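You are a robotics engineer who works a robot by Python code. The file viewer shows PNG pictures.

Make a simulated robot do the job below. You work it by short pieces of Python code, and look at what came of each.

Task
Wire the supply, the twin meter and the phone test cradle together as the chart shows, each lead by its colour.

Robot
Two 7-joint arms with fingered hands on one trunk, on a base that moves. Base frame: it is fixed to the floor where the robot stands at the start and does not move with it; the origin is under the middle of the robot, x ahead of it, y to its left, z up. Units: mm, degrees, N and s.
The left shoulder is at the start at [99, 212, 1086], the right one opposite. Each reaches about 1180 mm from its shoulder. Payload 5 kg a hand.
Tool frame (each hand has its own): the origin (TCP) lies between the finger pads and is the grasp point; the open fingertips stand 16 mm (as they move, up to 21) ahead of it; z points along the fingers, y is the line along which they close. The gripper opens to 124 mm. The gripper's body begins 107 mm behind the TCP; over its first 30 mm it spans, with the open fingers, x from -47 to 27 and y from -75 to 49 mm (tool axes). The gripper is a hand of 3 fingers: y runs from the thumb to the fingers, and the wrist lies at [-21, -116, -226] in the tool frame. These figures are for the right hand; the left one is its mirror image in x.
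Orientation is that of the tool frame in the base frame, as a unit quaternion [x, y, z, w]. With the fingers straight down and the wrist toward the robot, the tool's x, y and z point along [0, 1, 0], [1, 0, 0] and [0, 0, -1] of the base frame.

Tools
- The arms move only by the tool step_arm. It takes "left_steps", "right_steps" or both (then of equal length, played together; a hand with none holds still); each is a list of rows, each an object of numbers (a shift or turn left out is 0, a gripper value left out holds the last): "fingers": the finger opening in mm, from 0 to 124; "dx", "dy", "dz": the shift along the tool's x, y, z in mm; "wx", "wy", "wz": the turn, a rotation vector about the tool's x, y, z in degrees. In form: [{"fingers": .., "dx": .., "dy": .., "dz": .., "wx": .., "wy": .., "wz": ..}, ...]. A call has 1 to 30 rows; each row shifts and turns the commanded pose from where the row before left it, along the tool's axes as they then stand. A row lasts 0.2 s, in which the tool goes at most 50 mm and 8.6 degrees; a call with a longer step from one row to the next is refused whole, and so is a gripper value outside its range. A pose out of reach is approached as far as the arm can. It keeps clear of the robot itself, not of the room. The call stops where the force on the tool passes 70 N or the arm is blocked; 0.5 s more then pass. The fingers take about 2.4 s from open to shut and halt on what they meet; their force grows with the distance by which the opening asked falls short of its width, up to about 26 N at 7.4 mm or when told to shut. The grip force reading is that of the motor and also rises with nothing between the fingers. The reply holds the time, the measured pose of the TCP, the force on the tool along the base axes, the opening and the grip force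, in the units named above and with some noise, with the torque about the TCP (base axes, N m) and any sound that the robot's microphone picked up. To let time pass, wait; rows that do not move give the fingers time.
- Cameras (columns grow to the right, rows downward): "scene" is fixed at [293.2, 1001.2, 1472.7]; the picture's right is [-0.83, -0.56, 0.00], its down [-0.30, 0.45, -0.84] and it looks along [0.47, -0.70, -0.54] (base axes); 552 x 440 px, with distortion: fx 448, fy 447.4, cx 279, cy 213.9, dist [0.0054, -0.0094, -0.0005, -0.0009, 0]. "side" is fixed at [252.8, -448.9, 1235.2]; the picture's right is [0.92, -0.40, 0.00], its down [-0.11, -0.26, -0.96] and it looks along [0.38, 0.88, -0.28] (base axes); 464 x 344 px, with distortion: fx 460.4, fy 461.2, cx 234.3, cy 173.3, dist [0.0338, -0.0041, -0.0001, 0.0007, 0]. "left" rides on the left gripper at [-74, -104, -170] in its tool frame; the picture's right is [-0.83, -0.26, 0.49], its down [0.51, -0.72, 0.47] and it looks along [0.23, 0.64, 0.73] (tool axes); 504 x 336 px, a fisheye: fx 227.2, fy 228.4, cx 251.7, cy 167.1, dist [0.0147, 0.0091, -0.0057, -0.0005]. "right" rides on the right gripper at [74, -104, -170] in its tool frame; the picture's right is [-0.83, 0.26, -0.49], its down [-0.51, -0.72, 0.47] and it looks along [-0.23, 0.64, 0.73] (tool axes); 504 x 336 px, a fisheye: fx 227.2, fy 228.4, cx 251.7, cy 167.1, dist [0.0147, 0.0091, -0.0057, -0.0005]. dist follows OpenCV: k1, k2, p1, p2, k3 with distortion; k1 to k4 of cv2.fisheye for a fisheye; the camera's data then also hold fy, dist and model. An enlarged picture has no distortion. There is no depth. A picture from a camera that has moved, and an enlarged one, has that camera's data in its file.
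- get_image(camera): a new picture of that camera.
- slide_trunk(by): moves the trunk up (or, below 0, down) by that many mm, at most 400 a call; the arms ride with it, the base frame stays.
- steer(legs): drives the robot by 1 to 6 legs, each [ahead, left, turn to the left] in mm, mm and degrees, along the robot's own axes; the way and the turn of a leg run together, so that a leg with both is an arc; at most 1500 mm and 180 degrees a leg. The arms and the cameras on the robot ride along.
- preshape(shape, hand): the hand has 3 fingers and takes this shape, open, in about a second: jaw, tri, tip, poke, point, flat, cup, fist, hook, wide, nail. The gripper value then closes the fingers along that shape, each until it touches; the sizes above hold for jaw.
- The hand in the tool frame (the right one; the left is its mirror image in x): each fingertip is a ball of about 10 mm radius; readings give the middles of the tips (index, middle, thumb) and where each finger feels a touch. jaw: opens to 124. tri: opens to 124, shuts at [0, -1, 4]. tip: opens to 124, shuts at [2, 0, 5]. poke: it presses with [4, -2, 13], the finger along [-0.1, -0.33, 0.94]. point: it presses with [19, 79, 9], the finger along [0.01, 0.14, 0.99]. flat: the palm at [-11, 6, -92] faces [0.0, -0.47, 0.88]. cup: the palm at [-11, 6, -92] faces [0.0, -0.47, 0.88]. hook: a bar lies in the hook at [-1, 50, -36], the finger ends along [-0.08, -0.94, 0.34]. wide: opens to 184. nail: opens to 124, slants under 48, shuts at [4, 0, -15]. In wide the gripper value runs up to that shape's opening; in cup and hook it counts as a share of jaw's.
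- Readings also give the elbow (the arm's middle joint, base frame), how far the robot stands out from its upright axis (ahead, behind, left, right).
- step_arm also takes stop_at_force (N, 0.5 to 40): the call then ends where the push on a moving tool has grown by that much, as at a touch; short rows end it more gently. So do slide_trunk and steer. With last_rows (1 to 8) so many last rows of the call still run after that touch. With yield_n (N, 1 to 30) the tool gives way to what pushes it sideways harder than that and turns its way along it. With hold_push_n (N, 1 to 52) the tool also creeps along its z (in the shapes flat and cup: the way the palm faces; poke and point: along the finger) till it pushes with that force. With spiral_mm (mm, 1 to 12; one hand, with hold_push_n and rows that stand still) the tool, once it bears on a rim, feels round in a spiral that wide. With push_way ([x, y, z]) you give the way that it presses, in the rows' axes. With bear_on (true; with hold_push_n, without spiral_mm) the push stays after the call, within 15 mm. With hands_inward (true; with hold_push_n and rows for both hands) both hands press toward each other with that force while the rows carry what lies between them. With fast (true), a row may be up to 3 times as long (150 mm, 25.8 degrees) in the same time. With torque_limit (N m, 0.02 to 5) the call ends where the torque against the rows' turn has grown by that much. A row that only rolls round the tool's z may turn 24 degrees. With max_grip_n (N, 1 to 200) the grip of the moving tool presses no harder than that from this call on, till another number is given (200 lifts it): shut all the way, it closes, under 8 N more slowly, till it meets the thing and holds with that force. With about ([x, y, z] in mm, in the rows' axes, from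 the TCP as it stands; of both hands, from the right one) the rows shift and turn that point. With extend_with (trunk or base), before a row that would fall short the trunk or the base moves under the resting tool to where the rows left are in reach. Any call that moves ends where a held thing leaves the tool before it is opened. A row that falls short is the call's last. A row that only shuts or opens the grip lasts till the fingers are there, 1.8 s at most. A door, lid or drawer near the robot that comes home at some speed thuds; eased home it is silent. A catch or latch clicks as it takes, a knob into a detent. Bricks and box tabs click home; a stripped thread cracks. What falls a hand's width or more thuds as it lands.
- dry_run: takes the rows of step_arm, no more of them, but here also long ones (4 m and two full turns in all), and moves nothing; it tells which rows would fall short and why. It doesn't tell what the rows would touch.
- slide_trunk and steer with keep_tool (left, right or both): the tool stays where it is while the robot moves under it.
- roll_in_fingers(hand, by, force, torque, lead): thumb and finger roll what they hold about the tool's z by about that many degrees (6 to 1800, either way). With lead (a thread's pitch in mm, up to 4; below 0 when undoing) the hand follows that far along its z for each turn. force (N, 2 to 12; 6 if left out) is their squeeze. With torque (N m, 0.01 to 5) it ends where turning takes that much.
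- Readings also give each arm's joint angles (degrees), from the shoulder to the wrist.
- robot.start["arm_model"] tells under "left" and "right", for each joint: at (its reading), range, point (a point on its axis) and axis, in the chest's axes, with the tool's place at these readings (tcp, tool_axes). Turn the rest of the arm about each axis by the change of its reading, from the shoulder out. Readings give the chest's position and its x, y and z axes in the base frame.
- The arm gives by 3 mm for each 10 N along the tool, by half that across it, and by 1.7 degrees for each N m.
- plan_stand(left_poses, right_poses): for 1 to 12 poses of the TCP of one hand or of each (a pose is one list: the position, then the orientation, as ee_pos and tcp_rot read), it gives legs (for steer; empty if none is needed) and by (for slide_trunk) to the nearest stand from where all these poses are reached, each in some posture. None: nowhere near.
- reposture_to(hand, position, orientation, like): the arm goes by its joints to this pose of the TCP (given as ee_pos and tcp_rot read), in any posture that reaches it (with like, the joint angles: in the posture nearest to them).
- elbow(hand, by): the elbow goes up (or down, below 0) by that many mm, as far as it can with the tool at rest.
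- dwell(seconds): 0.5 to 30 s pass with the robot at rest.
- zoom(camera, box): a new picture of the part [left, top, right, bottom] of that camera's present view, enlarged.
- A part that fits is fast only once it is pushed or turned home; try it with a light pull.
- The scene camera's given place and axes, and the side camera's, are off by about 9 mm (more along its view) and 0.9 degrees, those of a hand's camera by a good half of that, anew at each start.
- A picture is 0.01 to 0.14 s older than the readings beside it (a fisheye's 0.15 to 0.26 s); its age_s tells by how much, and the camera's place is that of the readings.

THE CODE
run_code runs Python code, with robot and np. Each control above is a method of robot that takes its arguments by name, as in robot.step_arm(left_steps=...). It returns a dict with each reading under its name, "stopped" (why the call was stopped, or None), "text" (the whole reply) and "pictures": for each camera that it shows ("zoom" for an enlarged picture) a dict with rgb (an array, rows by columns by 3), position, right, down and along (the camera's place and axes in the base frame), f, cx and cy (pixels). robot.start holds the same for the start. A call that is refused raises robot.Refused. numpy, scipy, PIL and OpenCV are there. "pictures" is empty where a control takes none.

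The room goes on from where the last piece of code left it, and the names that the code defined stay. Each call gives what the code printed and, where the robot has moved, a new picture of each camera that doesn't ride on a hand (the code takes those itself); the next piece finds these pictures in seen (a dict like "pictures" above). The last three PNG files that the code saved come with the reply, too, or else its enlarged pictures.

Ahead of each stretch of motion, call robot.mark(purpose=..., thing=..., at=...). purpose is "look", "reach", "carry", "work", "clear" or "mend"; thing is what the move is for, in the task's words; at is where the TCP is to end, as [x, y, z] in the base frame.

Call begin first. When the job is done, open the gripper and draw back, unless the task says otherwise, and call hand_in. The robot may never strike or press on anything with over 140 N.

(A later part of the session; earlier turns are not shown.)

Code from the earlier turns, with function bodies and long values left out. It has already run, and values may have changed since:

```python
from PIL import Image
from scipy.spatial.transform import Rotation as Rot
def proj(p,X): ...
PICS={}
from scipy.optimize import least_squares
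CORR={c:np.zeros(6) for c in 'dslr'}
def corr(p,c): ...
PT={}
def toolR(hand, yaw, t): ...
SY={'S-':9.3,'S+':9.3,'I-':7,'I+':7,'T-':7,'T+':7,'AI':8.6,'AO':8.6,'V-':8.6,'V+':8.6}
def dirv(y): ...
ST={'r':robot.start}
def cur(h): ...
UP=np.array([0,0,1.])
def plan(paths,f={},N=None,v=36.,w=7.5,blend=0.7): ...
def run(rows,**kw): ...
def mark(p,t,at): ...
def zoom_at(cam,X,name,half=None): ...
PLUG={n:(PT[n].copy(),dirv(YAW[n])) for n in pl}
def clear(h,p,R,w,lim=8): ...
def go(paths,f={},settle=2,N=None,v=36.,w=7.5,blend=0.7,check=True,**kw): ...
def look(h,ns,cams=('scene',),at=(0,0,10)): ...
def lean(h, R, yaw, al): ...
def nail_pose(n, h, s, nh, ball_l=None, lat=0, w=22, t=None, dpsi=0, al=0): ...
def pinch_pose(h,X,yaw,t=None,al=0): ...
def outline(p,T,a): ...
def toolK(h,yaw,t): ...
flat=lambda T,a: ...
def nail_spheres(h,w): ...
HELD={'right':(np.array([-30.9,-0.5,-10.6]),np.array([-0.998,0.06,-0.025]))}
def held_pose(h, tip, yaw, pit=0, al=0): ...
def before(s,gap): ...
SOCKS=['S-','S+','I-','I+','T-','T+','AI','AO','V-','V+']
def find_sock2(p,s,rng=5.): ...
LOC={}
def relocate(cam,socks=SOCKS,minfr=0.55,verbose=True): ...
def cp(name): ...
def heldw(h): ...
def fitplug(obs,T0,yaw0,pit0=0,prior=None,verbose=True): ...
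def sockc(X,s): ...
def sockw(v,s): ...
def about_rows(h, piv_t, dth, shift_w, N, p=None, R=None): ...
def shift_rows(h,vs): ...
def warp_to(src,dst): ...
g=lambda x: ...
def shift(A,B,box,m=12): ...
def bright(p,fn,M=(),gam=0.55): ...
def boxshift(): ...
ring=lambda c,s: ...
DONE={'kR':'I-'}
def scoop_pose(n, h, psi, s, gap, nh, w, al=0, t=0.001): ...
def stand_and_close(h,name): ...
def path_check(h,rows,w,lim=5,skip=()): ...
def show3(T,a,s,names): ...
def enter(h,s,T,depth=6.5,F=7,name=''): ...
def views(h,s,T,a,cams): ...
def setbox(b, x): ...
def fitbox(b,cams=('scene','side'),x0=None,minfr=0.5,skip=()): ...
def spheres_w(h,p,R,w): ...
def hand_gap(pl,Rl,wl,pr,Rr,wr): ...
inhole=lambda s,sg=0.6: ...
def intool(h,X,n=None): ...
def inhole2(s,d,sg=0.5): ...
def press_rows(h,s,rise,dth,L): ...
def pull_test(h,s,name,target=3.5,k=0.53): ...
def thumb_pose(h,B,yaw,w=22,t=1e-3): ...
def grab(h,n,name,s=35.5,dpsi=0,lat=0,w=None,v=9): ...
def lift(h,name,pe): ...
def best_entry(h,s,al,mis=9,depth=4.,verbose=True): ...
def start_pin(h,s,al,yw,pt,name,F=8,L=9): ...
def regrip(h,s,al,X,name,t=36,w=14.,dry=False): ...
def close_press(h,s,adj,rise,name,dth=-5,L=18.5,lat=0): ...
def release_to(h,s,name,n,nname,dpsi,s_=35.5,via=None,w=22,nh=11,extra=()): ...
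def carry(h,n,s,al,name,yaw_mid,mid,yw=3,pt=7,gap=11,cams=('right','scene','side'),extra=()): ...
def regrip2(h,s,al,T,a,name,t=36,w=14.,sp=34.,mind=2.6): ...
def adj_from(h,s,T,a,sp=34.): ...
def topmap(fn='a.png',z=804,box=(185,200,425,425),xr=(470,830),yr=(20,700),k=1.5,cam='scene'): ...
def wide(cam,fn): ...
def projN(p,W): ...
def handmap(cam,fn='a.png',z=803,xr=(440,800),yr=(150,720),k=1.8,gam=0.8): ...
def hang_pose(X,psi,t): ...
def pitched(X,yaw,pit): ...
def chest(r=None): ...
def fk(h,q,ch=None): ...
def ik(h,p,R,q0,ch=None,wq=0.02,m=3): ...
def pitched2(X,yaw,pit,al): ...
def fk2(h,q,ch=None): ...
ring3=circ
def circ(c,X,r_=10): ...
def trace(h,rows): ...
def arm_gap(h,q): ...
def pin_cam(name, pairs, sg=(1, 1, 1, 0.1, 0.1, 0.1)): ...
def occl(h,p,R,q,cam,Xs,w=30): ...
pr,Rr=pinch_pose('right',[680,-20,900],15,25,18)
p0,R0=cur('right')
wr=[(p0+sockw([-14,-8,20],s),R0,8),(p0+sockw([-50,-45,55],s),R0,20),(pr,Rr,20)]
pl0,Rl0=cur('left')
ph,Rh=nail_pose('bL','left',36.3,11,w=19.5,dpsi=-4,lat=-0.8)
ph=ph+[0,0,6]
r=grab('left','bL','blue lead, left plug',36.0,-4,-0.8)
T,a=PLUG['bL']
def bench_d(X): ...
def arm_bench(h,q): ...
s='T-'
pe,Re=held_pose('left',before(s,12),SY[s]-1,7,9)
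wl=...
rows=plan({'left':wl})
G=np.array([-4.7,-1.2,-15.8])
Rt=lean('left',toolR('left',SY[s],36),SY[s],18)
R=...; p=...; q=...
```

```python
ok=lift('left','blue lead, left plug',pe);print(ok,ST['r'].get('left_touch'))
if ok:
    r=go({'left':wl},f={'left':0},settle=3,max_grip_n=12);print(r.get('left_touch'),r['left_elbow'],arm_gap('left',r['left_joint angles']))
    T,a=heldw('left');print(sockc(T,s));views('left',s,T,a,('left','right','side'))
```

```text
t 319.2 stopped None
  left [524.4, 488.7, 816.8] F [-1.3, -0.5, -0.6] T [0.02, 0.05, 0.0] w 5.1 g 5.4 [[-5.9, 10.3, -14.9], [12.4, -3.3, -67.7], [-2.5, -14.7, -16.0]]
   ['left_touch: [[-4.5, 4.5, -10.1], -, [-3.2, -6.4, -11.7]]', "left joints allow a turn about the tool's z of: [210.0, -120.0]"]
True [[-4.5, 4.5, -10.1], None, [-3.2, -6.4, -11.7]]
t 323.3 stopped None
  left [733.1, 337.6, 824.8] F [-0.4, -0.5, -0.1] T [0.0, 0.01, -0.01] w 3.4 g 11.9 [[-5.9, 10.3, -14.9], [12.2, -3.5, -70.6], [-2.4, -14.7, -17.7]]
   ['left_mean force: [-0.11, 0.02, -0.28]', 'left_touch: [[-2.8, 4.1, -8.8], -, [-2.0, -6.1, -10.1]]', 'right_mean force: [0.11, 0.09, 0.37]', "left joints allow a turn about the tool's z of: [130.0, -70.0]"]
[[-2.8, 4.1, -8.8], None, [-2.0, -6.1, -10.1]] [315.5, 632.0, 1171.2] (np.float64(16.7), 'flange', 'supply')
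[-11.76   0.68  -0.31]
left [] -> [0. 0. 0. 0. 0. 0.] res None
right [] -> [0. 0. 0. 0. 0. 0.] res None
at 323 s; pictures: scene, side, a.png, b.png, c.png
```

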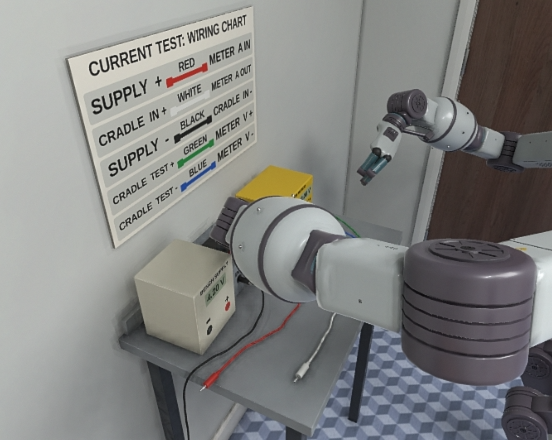

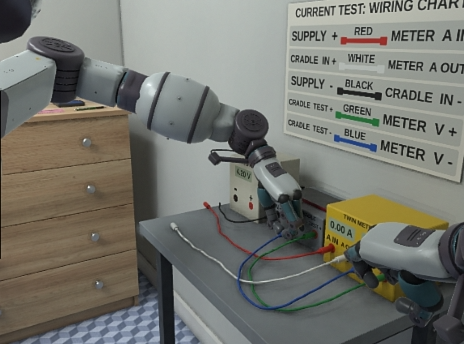

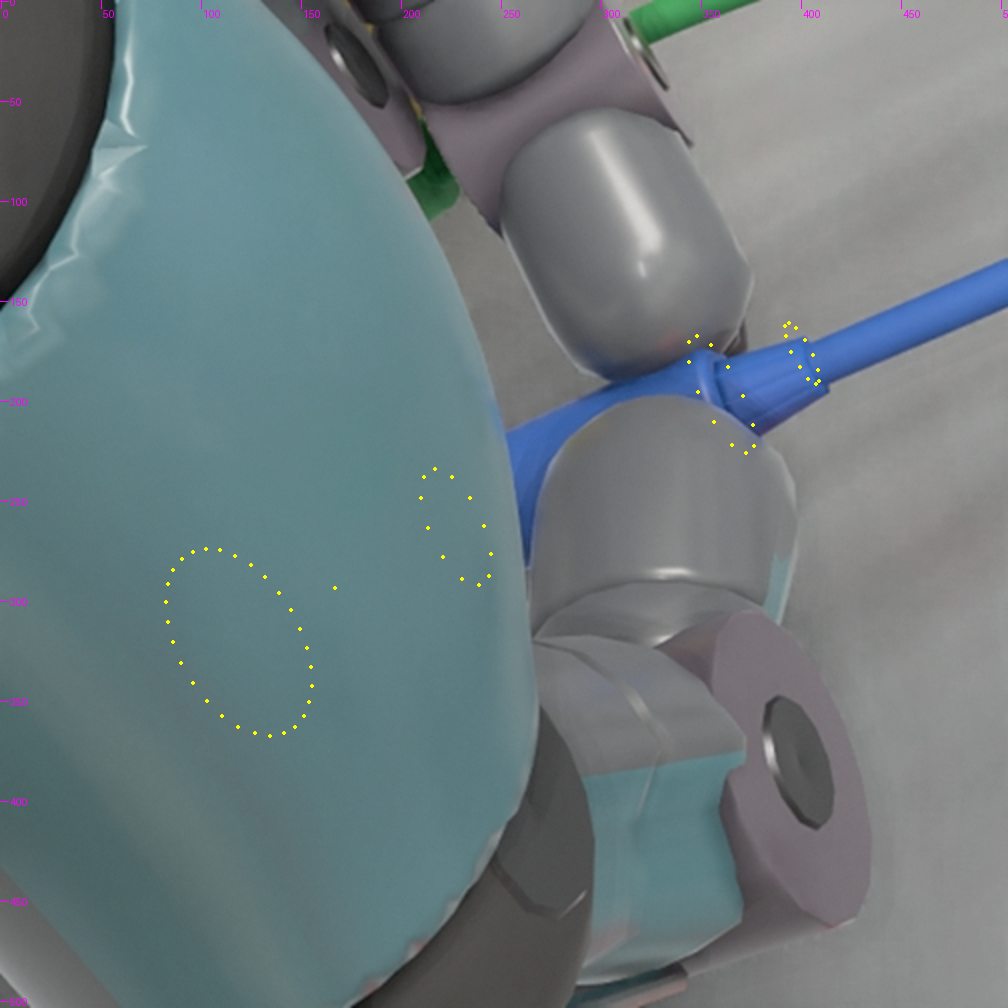

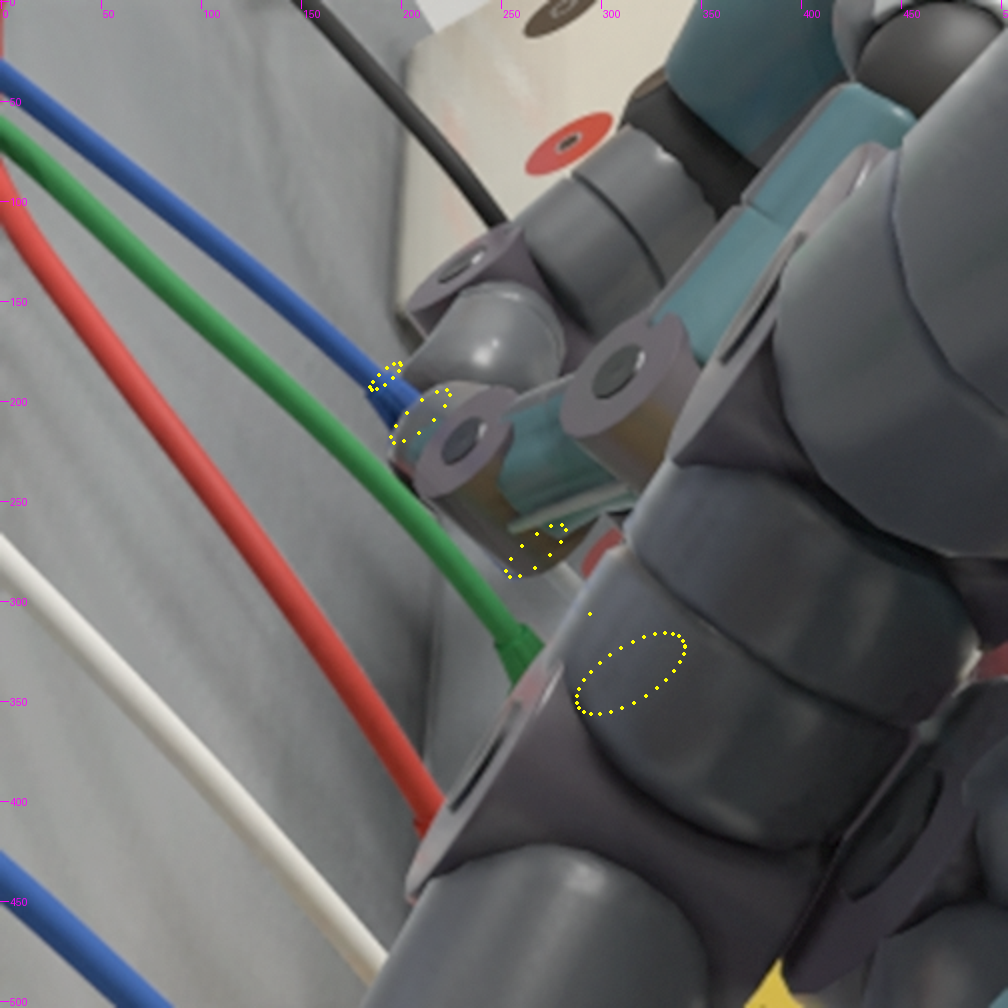

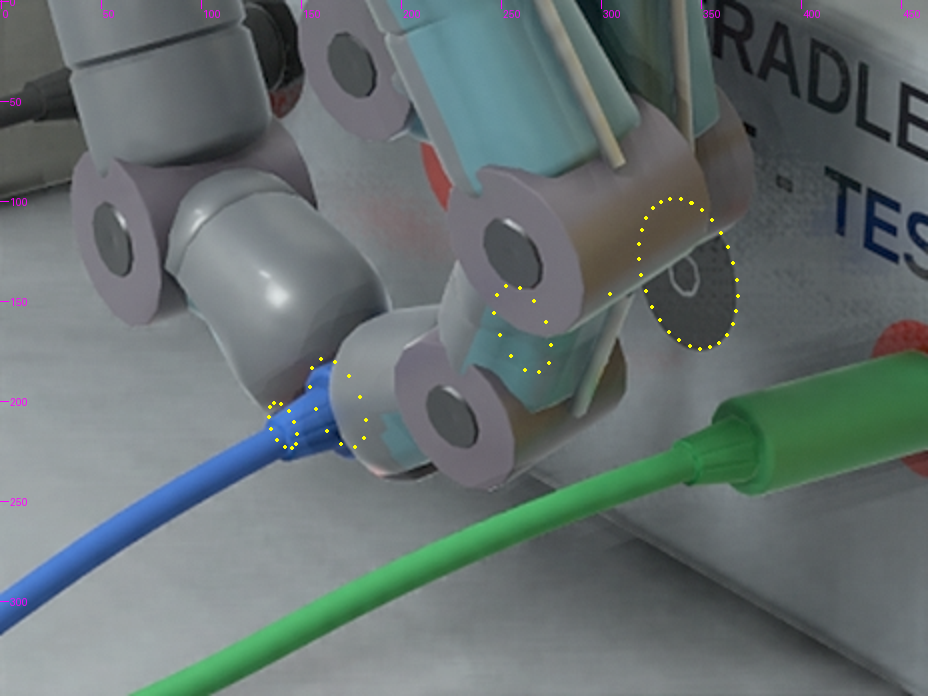

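```python
c=cp('r_m')
for n,X in [('S+',PT['S+']),('S-',PT['S-']),('I+',PT['I+']),('gL end',PLUG['gL'][0]-PLUG['gL'][1]*49.7)]: print(n,(proj(c,X)+.5)*2)
im=Image.fromarray(np.asarray(PICS['r_m']['rgb'])[230:350,230:350]).resize((960,960),Image.BICUBIC);im.save('a.png')
wide('left','b.png')
q=zoom_at('left',PLUG['kR'][0]-PLUG['kR'][1]*25,'l_k',42);bright(q,'c.png',outline(cp('l_k'),*PLUG['kR'])+ring(cp('l_k'),'I-')+ring(cp('l_k'),'I+'),0.7)
```

```text
S+ [564.78 140.81]
S- [560.2    5.69]
I+ [627.66 540.72]
gL end [504.23 634.16]
at 323 s; pictures: a.png, b.png, c.png
```

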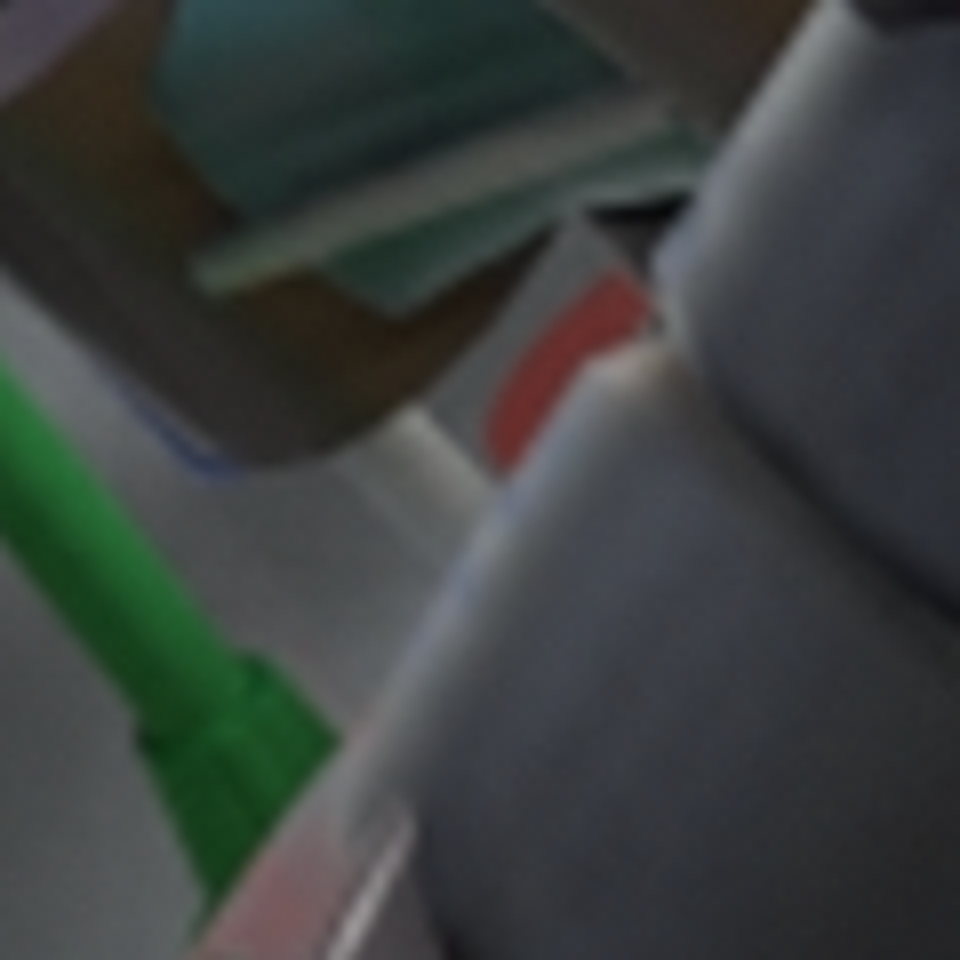

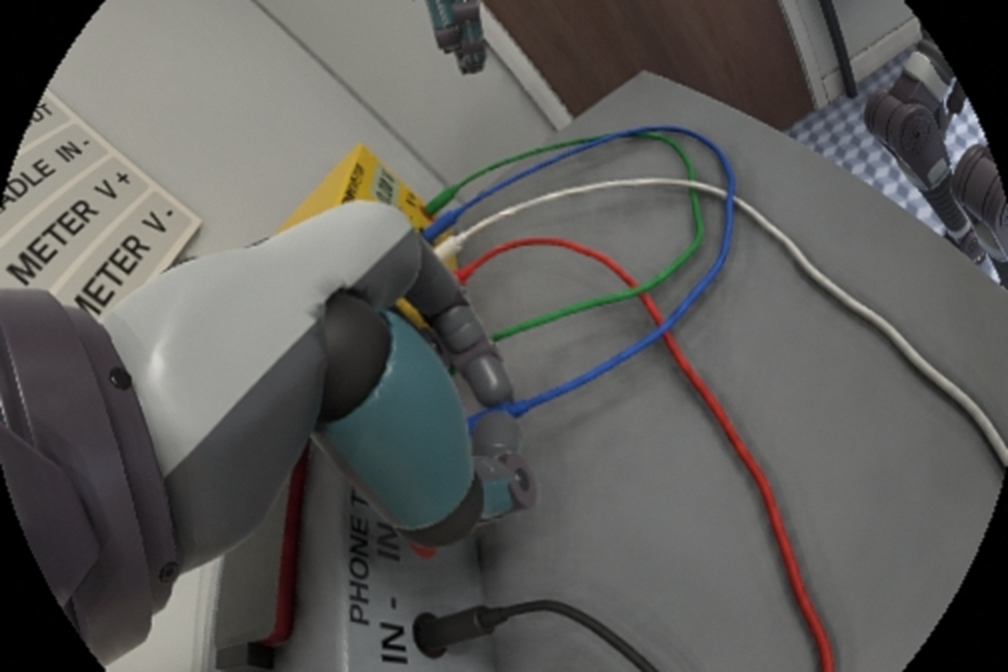

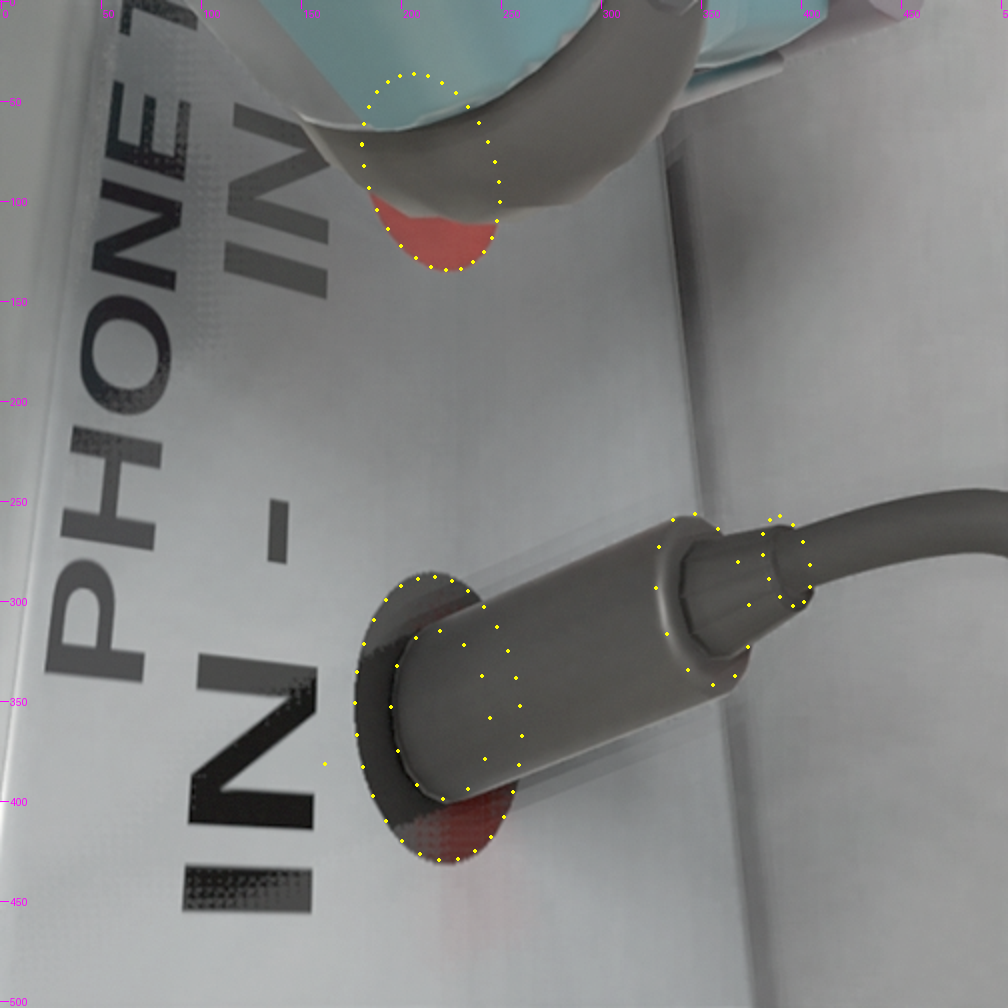

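```python
def pin_cam2(name,pairs=(),arcs=(),sg=(1,1,1,.15,.15,.15)):
    L=name[0];p=PICS[name];x0=LOC[L][1] if L in LOC and p['st']['t']==LOC[L][0] else np.zeros(6)
    def f(x):
        c=corr(p,CORR[L]+x0+x);r=[(proj(c,X)-(np.array(uv)/2-.5))*np.linalg.norm(X-p['position'])/p['f']/sg_ for X,uv,sg_ in pairs]
        for s_,pts in arcs:
            P=np.array([proj(c,X) for X in ring3(PT[s_],dirv(SY[s_]),9.42,360)]);C=proj(c,PT[s_])
            for uv in pts:
                uv=np.array(uv)/2-.5;i=np.linalg.norm(P-uv,axis=1).argmin();t=P[(i+1)%360]-P[i-1];n=np.array([t[1],-t[0]])/np.linalg.norm(t)
                r.append([(uv-P[i])@n*np.linalg.norm(PT[s_]-p['position'])/p['f']/0.2])
        return np.concatenate(r+[x/np.array(sg)])
    so=least_squares(f,np.zeros(6),jac=lambda x:np.array([(f(x+d*e)-f(x-d*e))/2/d for d,e in zip((.1,.1,.1,.02,.02,.02),np.eye(6))]).T);LOC[L]=(p['st']['t'],x0+so.x);print(name,'cam fix',so.x,so.fun[:-6].round(1))
z8=lambda x,y:((230+x/8)*2,(230+y/8)*2)
pin_cam2('r_m',[(PT['S+'],(569,143.5),0.4)],[('I+',[z8(*u) for u in [(610,272),(555,318),(510,373),(485,430),(497,468)]])])
pin_cam2('l_k',[],[('I-',[(355,705),(430,572),(445,863),(370,625),(385,820),(519,790)]),('I+',[(447,271),(497,228),(372,198),(400,245)])])
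pin_cam2('d_m',[],[('T-',[(738,295),(700,349),(660,320),(725,240),(728,335)])])
obs=[('l_m','e',520,428),('l_m','e',600,388),('l_m','e',685,353),('l_m',49.7,813,365,0.4),('l_m','b',720,366,0.6),('d_m',49.7,281,441,0.4),('d_m','e',325,363,0.6),('d_m','e',348,455,0.6),
 ('r_m','p',*z8(420,403),0.35),('r_m','p',*z8(490,475),0.35),('r_m','p',*z8(340,465),0.6),('r_m','p',*z8(440,575),0.6),('r_m','e',*z8(140,425),0.5),('r_m','f',*z8(215,480),0.7)]
T0,a0=heldw('left');T,a=fitplug(obs,T0,6,9);p,R=cur('left');print(sockc(T,s),R.T@(T-p),R.T@a)
bright(PICS['d_m'],'a.png',outline(cp('d_m'),T,a)+ring(cp('d_m'),s),0.75);bright(PICS['r_m'],'b.png',outline(cp('r_m'),T,a)+ring(cp('r_m'),s)+ring(cp('r_m'),'I+'),0.75)
```

```text
r_m cam fix [-0.16 -0.12  0.    0.03 -0.05 -0.01] [-0.1 -0.   0.1  0.1 -0.2  0.1  0. ]
l_k cam fix [-0.02  0.36  0.36  0.02 -0.    0.06] [0.3 2.5 0.7 0.8 0.3 1.8 0.8 0.4 0.3 0.5]
d_m cam fix [-0.01 -0.01 -0.    0.   -0.    0.  ] [-0.2 -0.  -0.1 -0.   0.1]
tip [763.49 342.55 840.25] yaw 5.6 pitch 10.2 sd [0.27 0.61 0.3  0.98 0.58]
  res l/e:[-0.3] l/e:[0.7] l/e:[-0.2] l/49.7:[0.0, 0.2] l/b:[-0.7] d/49.7:[0.3, -1.0] d/e:[0.7] d/e:[-0.9] r/p:[-0.0] r/p:[0.2] r/p:[-0.4] r/p:[-0.2] r/e:[1.2] r/f:[0.4]
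[-11.92   0.34   0.35] [ 32.21   1.64 -12.11] [ 1.    0.06 -0.07]
at 323 s; pictures: a.png, b.png
```

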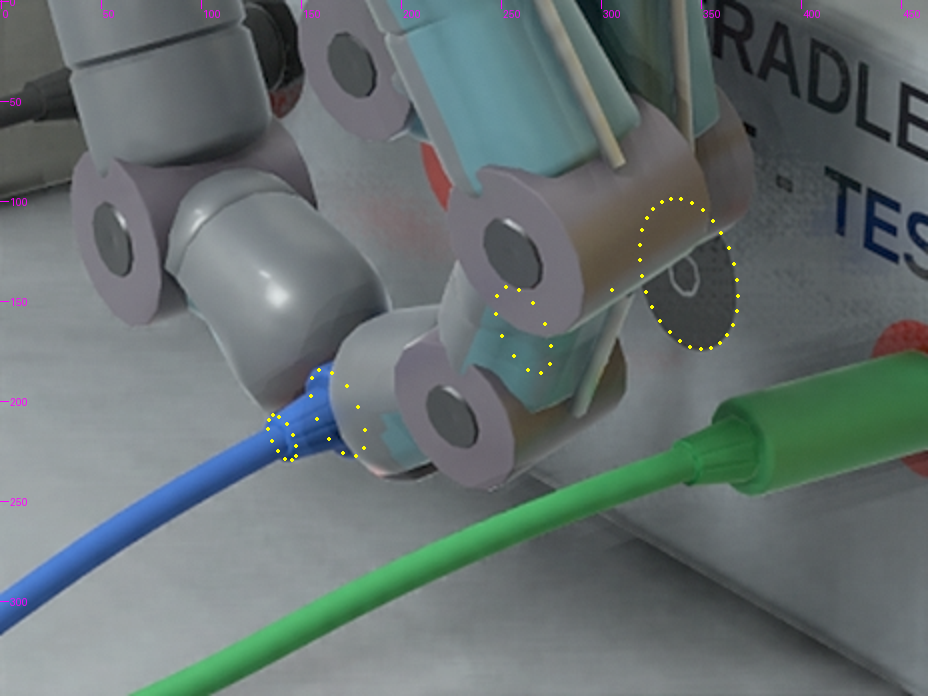

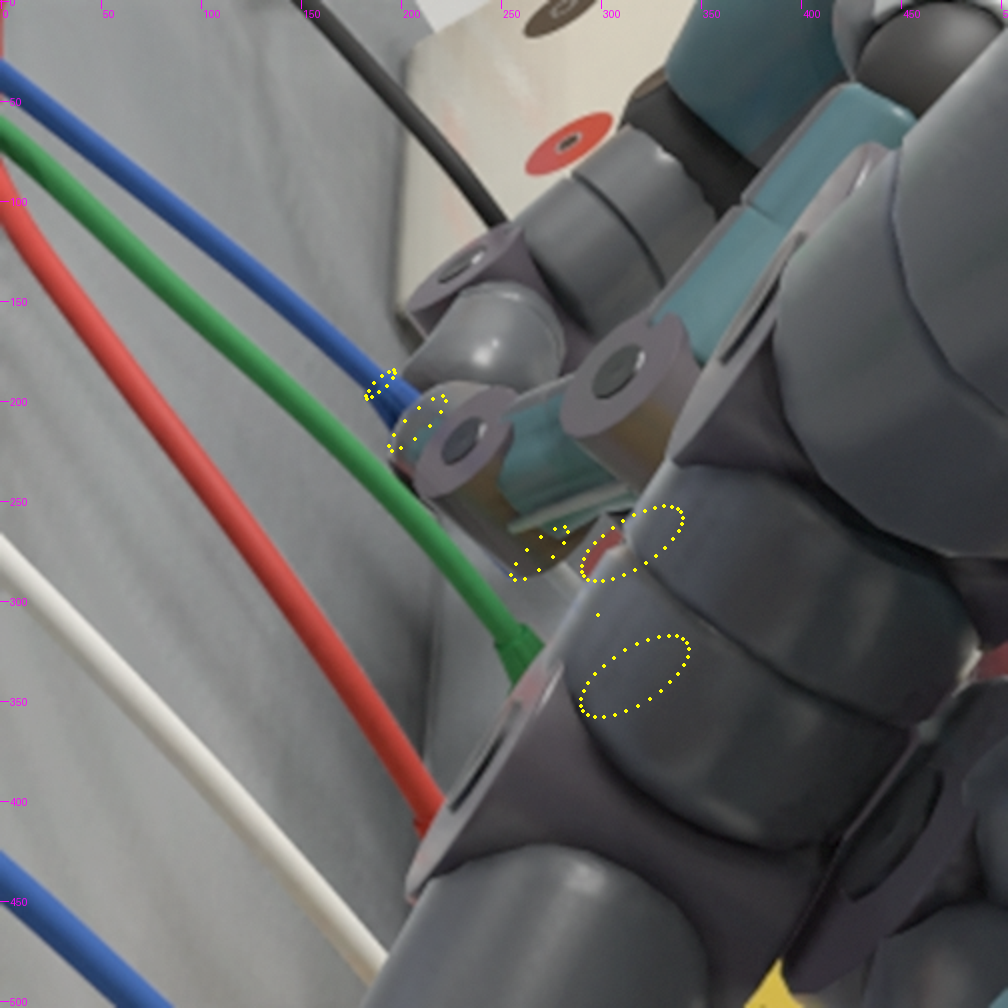

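```python
HELD['left']=(R.T@(T-p),R.T@a);q=np.array(ST['r']['left_joint angles'])
pe,Re=held_pose('left',PT[s]+dirv(SY[s])*3.5,SY[s]-2,8.5,9);g=arm_gap('left',ik('left',pe,Re,q)[0]);print([c for c in clear('left',pe,Re,5,8) if c[1]!='wrist'],g)
if g[0]>5:
    T,a=start_pin('left',s,9,-2,8.5,'blue lead into cradle TEST-',L=10.5)
    views('left',s,T,a,('left','right','side'))
```

```text
[(3.8, 'mpip', 'cradle'), (5.7, 'mdip', 'cradle'), (6.5, 'dip', 'gL')] (np.float64(11.9), 'flange', 'supply')
t 326.2 stopped stopped in row 12 (left hand): the force on the tool changed by as much as was asked; the commanded pose now lies on the row's line, as far along as the tool got
  left [750.3, 338.6, 826.5] F [-2.8, -0.8, 0.0] T [-0.02, -0.05, 0.0] w 3.4 g 11.8 [[-5.9, 10.3, -14.9], [12.2, -3.5, -70.6], [-3.4, -14.6, -17.6]]
   ['left_mean force: [-7.6, -1.83, -0.71]', 'left_touch: [[-2.1, 4.3, -8.4], -, [-3.0, -5.9, -9.8]]', 'right_mean force: [-0.33, -0.09, 0.28]', "left joints allow a turn about the tool's z of: [120.0, -70.0]", "stopped in row 12 (left hand): the force on the tool changed by as much as was asked; the commanded pose now lies on the row's line, as far along as the tool got"]
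tip by readings [ 5.78 -0.89  0.98]
left [] -> [0. 0. 0. 0. 0. 0.] res None
right [] -> [0. 0. 0. 0. 0. 0.] res None
at 326 s; pictures: scene, side, a.png, b.png, c.png
```

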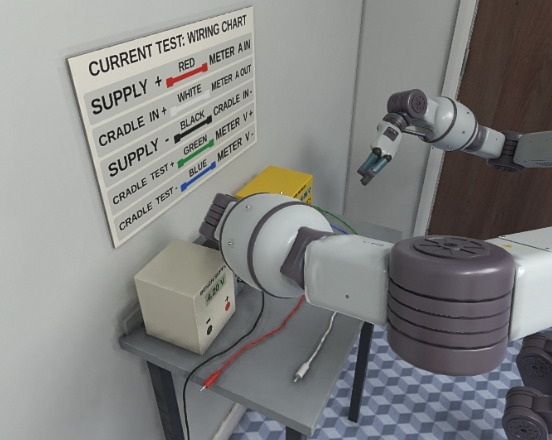

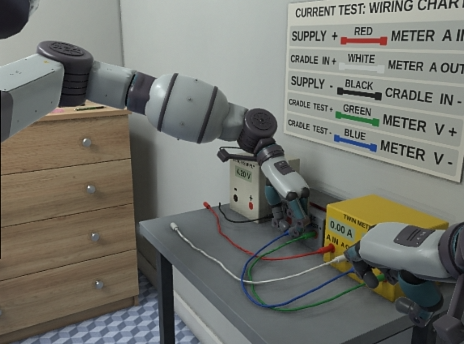

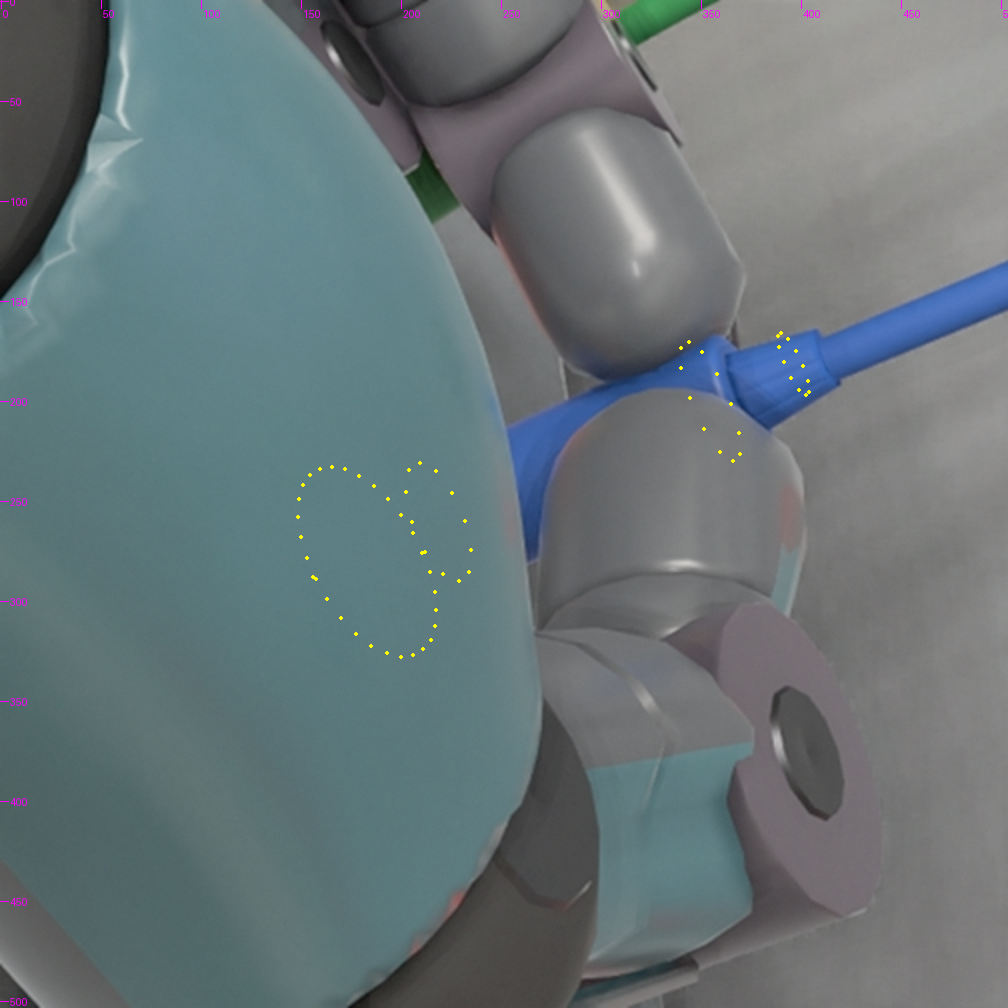

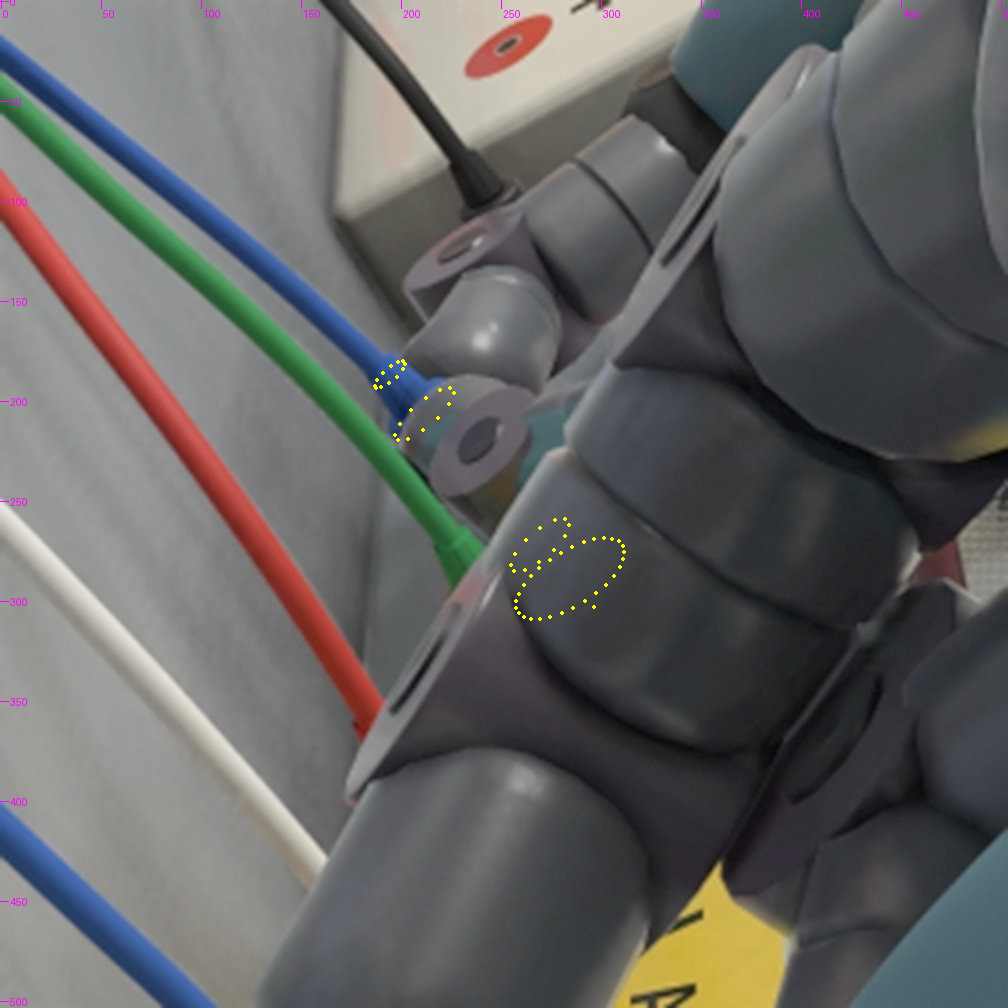

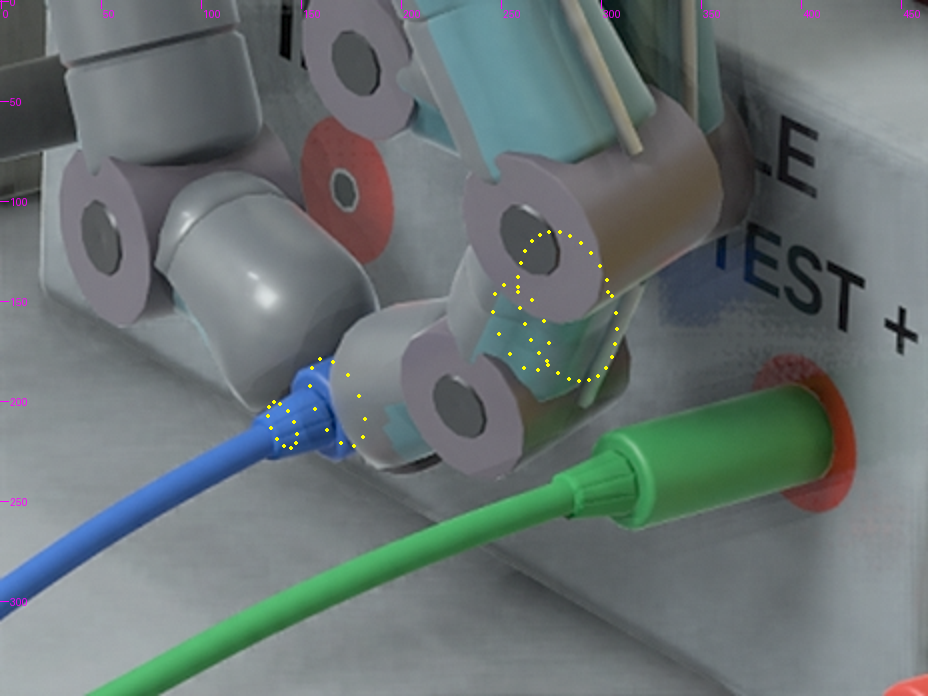

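```python
relocate('left',socks=['I-','I+'],minfr=0.25)
obs=[('l_m','e',520,423),('l_m','e',600,386),('l_m','e',700,341),('l_m',49.7,828,356,0.4),('l_m','b',730,357,0.6),('d_m',49.7,266,441,0.4),('d_m','e',310,368,0.5),('d_m','e',345,458,0.5)]
T,a=fitplug(obs,T,6,9);print(sockc(T,s),sockc(T-a*49.7,s),np.linalg.norm(sockc(T-a*49.7,s)))
T,a=fitplug(obs,T,6,9,prior=inhole(s));print(sockc(T,s))
q=zoom_at('left',PLUG['kR'][0]-PLUG['kR'][1]*25,'l_k',42);bright(q,'c.png',outline(cp('l_k'),*PLUG['kR'])+ring(cp('l_k'),'I-')+ring(cp('l_k'),'I+'),0.7)
```

```text
left [('I-', [-0.2, -0.8], np.float64(0.75))] -> [-0.35  0.05 -0.07 -0.01 -0.04  0.03] res 0.0
tip [778.45 344.68 841.6 ] yaw 7.5 pitch 10.8 sd [0.63 1.57 1.77 2.16 2.34]
  res l/e:[-0.2] l/e:[0.2] l/e:[0.3] l/49.7:[0.1, 0.1] l/b:[-0.8] d/49.7:[0.7, -0.2] d/e:[0.1] d/e:[0.6]
[3.19 0.5  1.7 ] [-45.63   0.53  -7.59] 46.264141984350665
tip [778.72 344.03 840.53] yaw 6.6 pitch 9.4 sd [0.3  0.5  0.53 0.79 0.78]
  res l/e:[0.1] l/e:[0.3] l/e:[0.3] l/49.7:[0.1, -0.1] l/b:[-1.0] d/49.7:[0.6, -0.5] d/e:[0.4] d/e:[0.3]
[ 3.38 -0.18  0.63]
at 326 s; pictures: c.png
```

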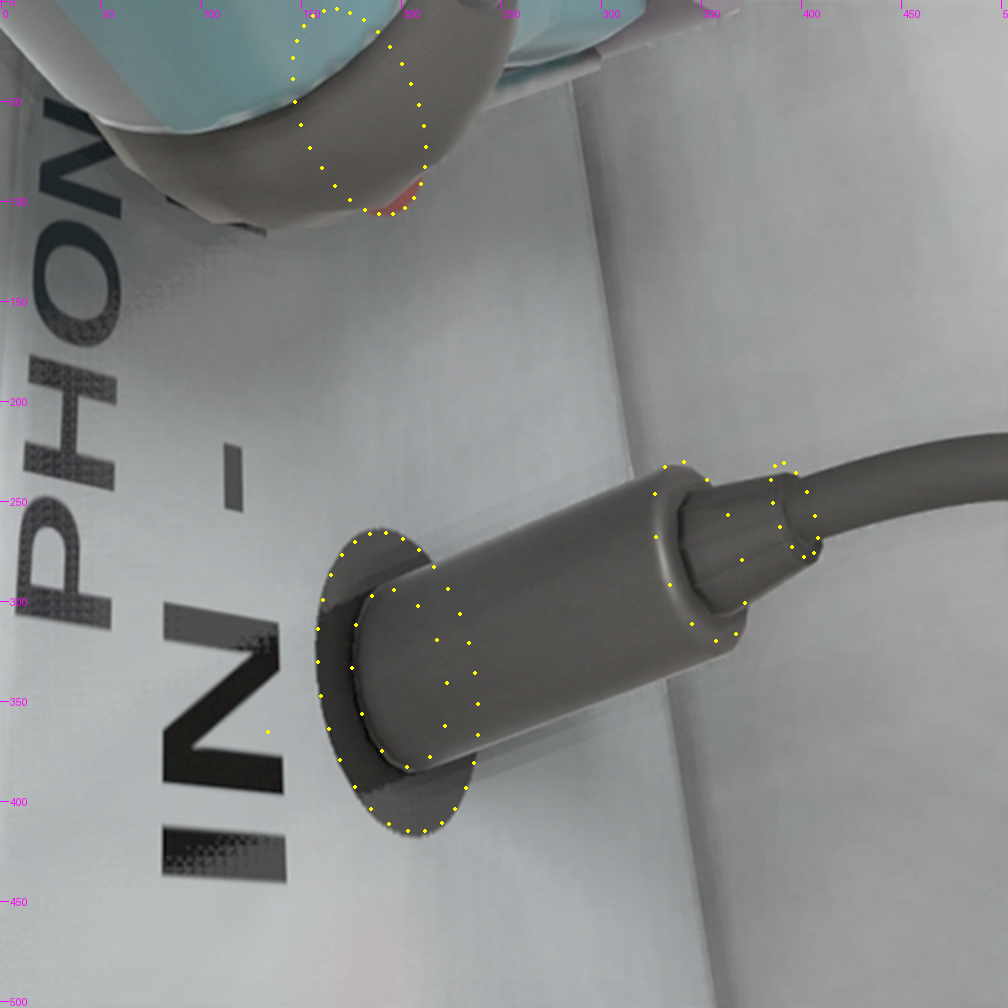

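```python
p,R=cur('left');q=np.array(ST['r']['left_joint angles']);Rt=lean('left',toolR('left',SY[s],36),SY[s],21);rv=Rot.from_matrix(R.T@Rt).as_rotvec();X0=p+R@G;gs=[]
for f in np.linspace(0,1,6):
    Ri=R@Rot.from_rotvec(rv*f).as_matrix();q,e=ik('left',X0-Ri@G,Ri,q);gs.append(arm_gap('left',q)[0]);print(gs[-1],[c for c in clear('left',X0-Ri@G,Ri,14,3) if c[1]!='wrist'])
if min(gs)>4:
    r=regrip2('left',s,21,T,a,'blue lead into cradle TEST-')
    views('left',s,T,a,('left','side'));relocate('left',socks=['I-','I+'],minfr=0.5)
```

```text
13.5 [(1.4, 'mpip', 'cradle'), (2.6, 'dip', 'gL')]
10.3 []
14.4 []
23.5 []
36.0 []
51.0 []
depth [ 3.38 -0.18  0.63] pinch by readings [-28.7    0.35  -4.74] plug point [-30.17   0.33  -4.9 ] push 2.880403282082252
clear [(3.5, 'dip', 'gL')]
t 329.1 stopped None
  left [757.3, 337.7, 825.5] F [0.9, 0.9, -0.2] T [-0.02, -0.02, -0.02] w 13.6 g 0.0 [[-5.4, 16.7, -13.8], [12.7, -5.1, -57.5], [-3.3, -17.9, -15.9]]
   ['left_mean force: [-0.16, -0.01, 0.25]', 'right_mean force: [0.41, 0.0, -0.35]', "left joints allow a turn about the tool's z of: [250.0, -20.0]"]
[-5.4, 16.7, -13.8] [-31.09 -16.4   -0.89]
[-3.3, -17.9, -15.9] [-30.69  16.96 -10.55]
left [] -> [0. 0. 0. 0. 0. 0.] res None
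left [('I-', [-0.1, -1.7], np.float64(0.73))] -> [-1.07 -0.16 -0.08  0.01 -0.12  0.09] res 0.1
at 329 s; pictures: scene, side, a.png, b.png
```

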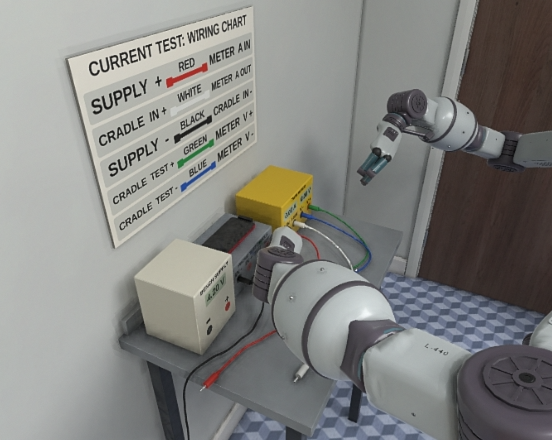

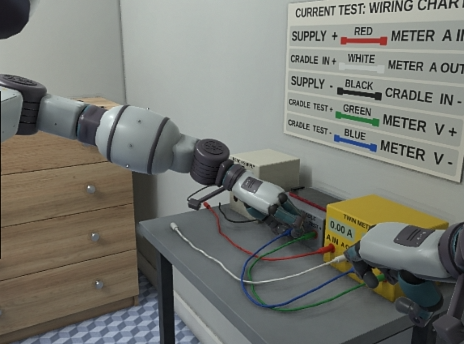

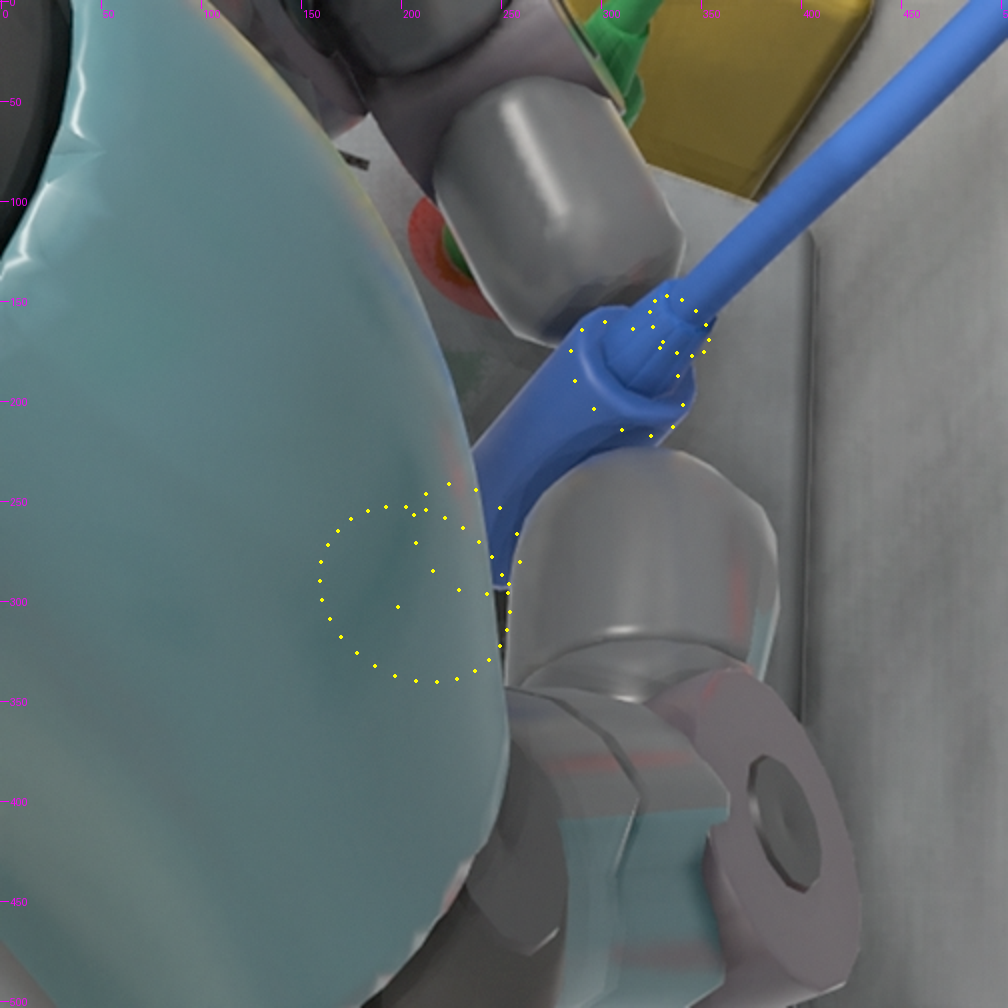

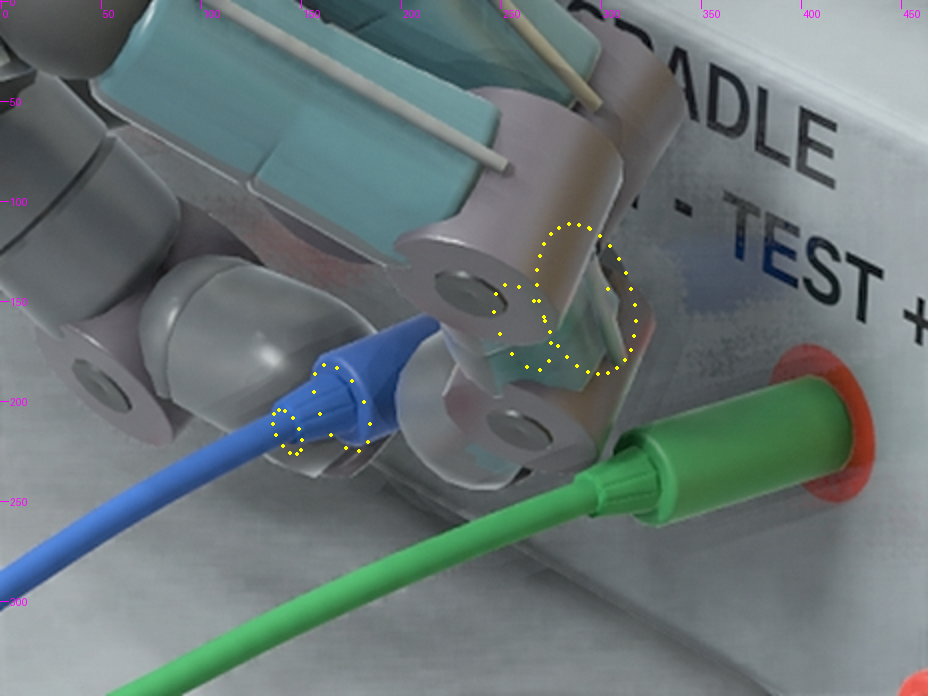

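```python
obs=[('l_m','e',490,430),('l_m','e',570,336),('l_m','e',668,436),('l_m',49.7,686,307,0.4),('l_m','b',694,390,0.5),('d_m','e',345,345),('d_m','e',420,316),('d_m','e',375,438),('d_m','e',395,431),('d_m',49.7,287,424,0.4)]
T,a=fitplug(obs,T,6,8,prior=inhole2(s,3.3));print(sockc(T,s))
adj,X=adj_from('left',s,T,a);print(adj,X)
if np.linalg.norm(adj)<3 and sockc(T,s)[0]>2:
    r=close_press('left',s,adj,-X[2],'blue lead into cradle TEST-',dth=-3,L=18.5,lat=-X[1]*0.7)
    views('left',s,PT[s]+dirv(SY[s])*13.5,dirv(SY[s]),('left','side'))
```

```text
tip [778.14 344.23 840.45] yaw 7.8 pitch 7.5 sd [0.28 0.52 0.43 0.81 0.67]
  res l/e:[0.8] l/e:[0.8] l/e:[1.5] l/49.7:[-0.6, 0.0] l/b:[0.8] d/e:[1.4] d/e:[0.5] d/e:[0.3] d/e:[0.8] d/49.7:[-0.0, -0.1]
[2.83 0.09 0.55]
plug point [-30.88  -0.11  -3.86] adj by hand cam [ 0.44 -1.19  0.02] by readings [ 0.85 -1.15  1.54]
[ 0.59 -1.18  0.56] [-30.88  -0.11  -3.86]
t 330.0 stopped None
  left [758.2, 336.4, 826.0] F [-0.3, 0.6, 0.6] T [-0.01, -0.01, 0.02] w 7.7 g 19.8 [[-6.6, 12.2, -15.3], [12.9, -3.5, -61.0], [-3.1, -13.9, -16.8]]
   ['left_touch: [[-5.1, 5.4, -15.5], -, [-3.3, -6.5, -18.4]]', "left joints allow a turn about the tool's z of: [250.0, -20.0]"]
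t 332.8 stopped None
  left [770.2, 338.0, 827.7] F [-15.7, -1.4, -3.7] T [-0.02, -0.2, 0.07] w 7.7 g 20.0 [[-5.3, 10.9, -14.9], [13.0, -2.1, -71.4], [-3.9, -14.2, -18.4]]
   ['left_mean force: [-17.59, -1.09, -3.34]', 'left_touch: [[-5.0, 5.0, -16.4], -, [-4.0, -5.9, -17.4]]', 'right_mean force: [0.04, -0.18, -0.37]', "left joints allow a turn about the tool's z of: [240.0, -80.0]", 'heard: snap']
pinch moved [12.59  0.24  2.27] now [-18.24  -0.21  -2.87]
left [] -> [0. 0. 0. 0. 0. 0.] res None
at 333 s; pictures: scene, side, a.png, b.png
```

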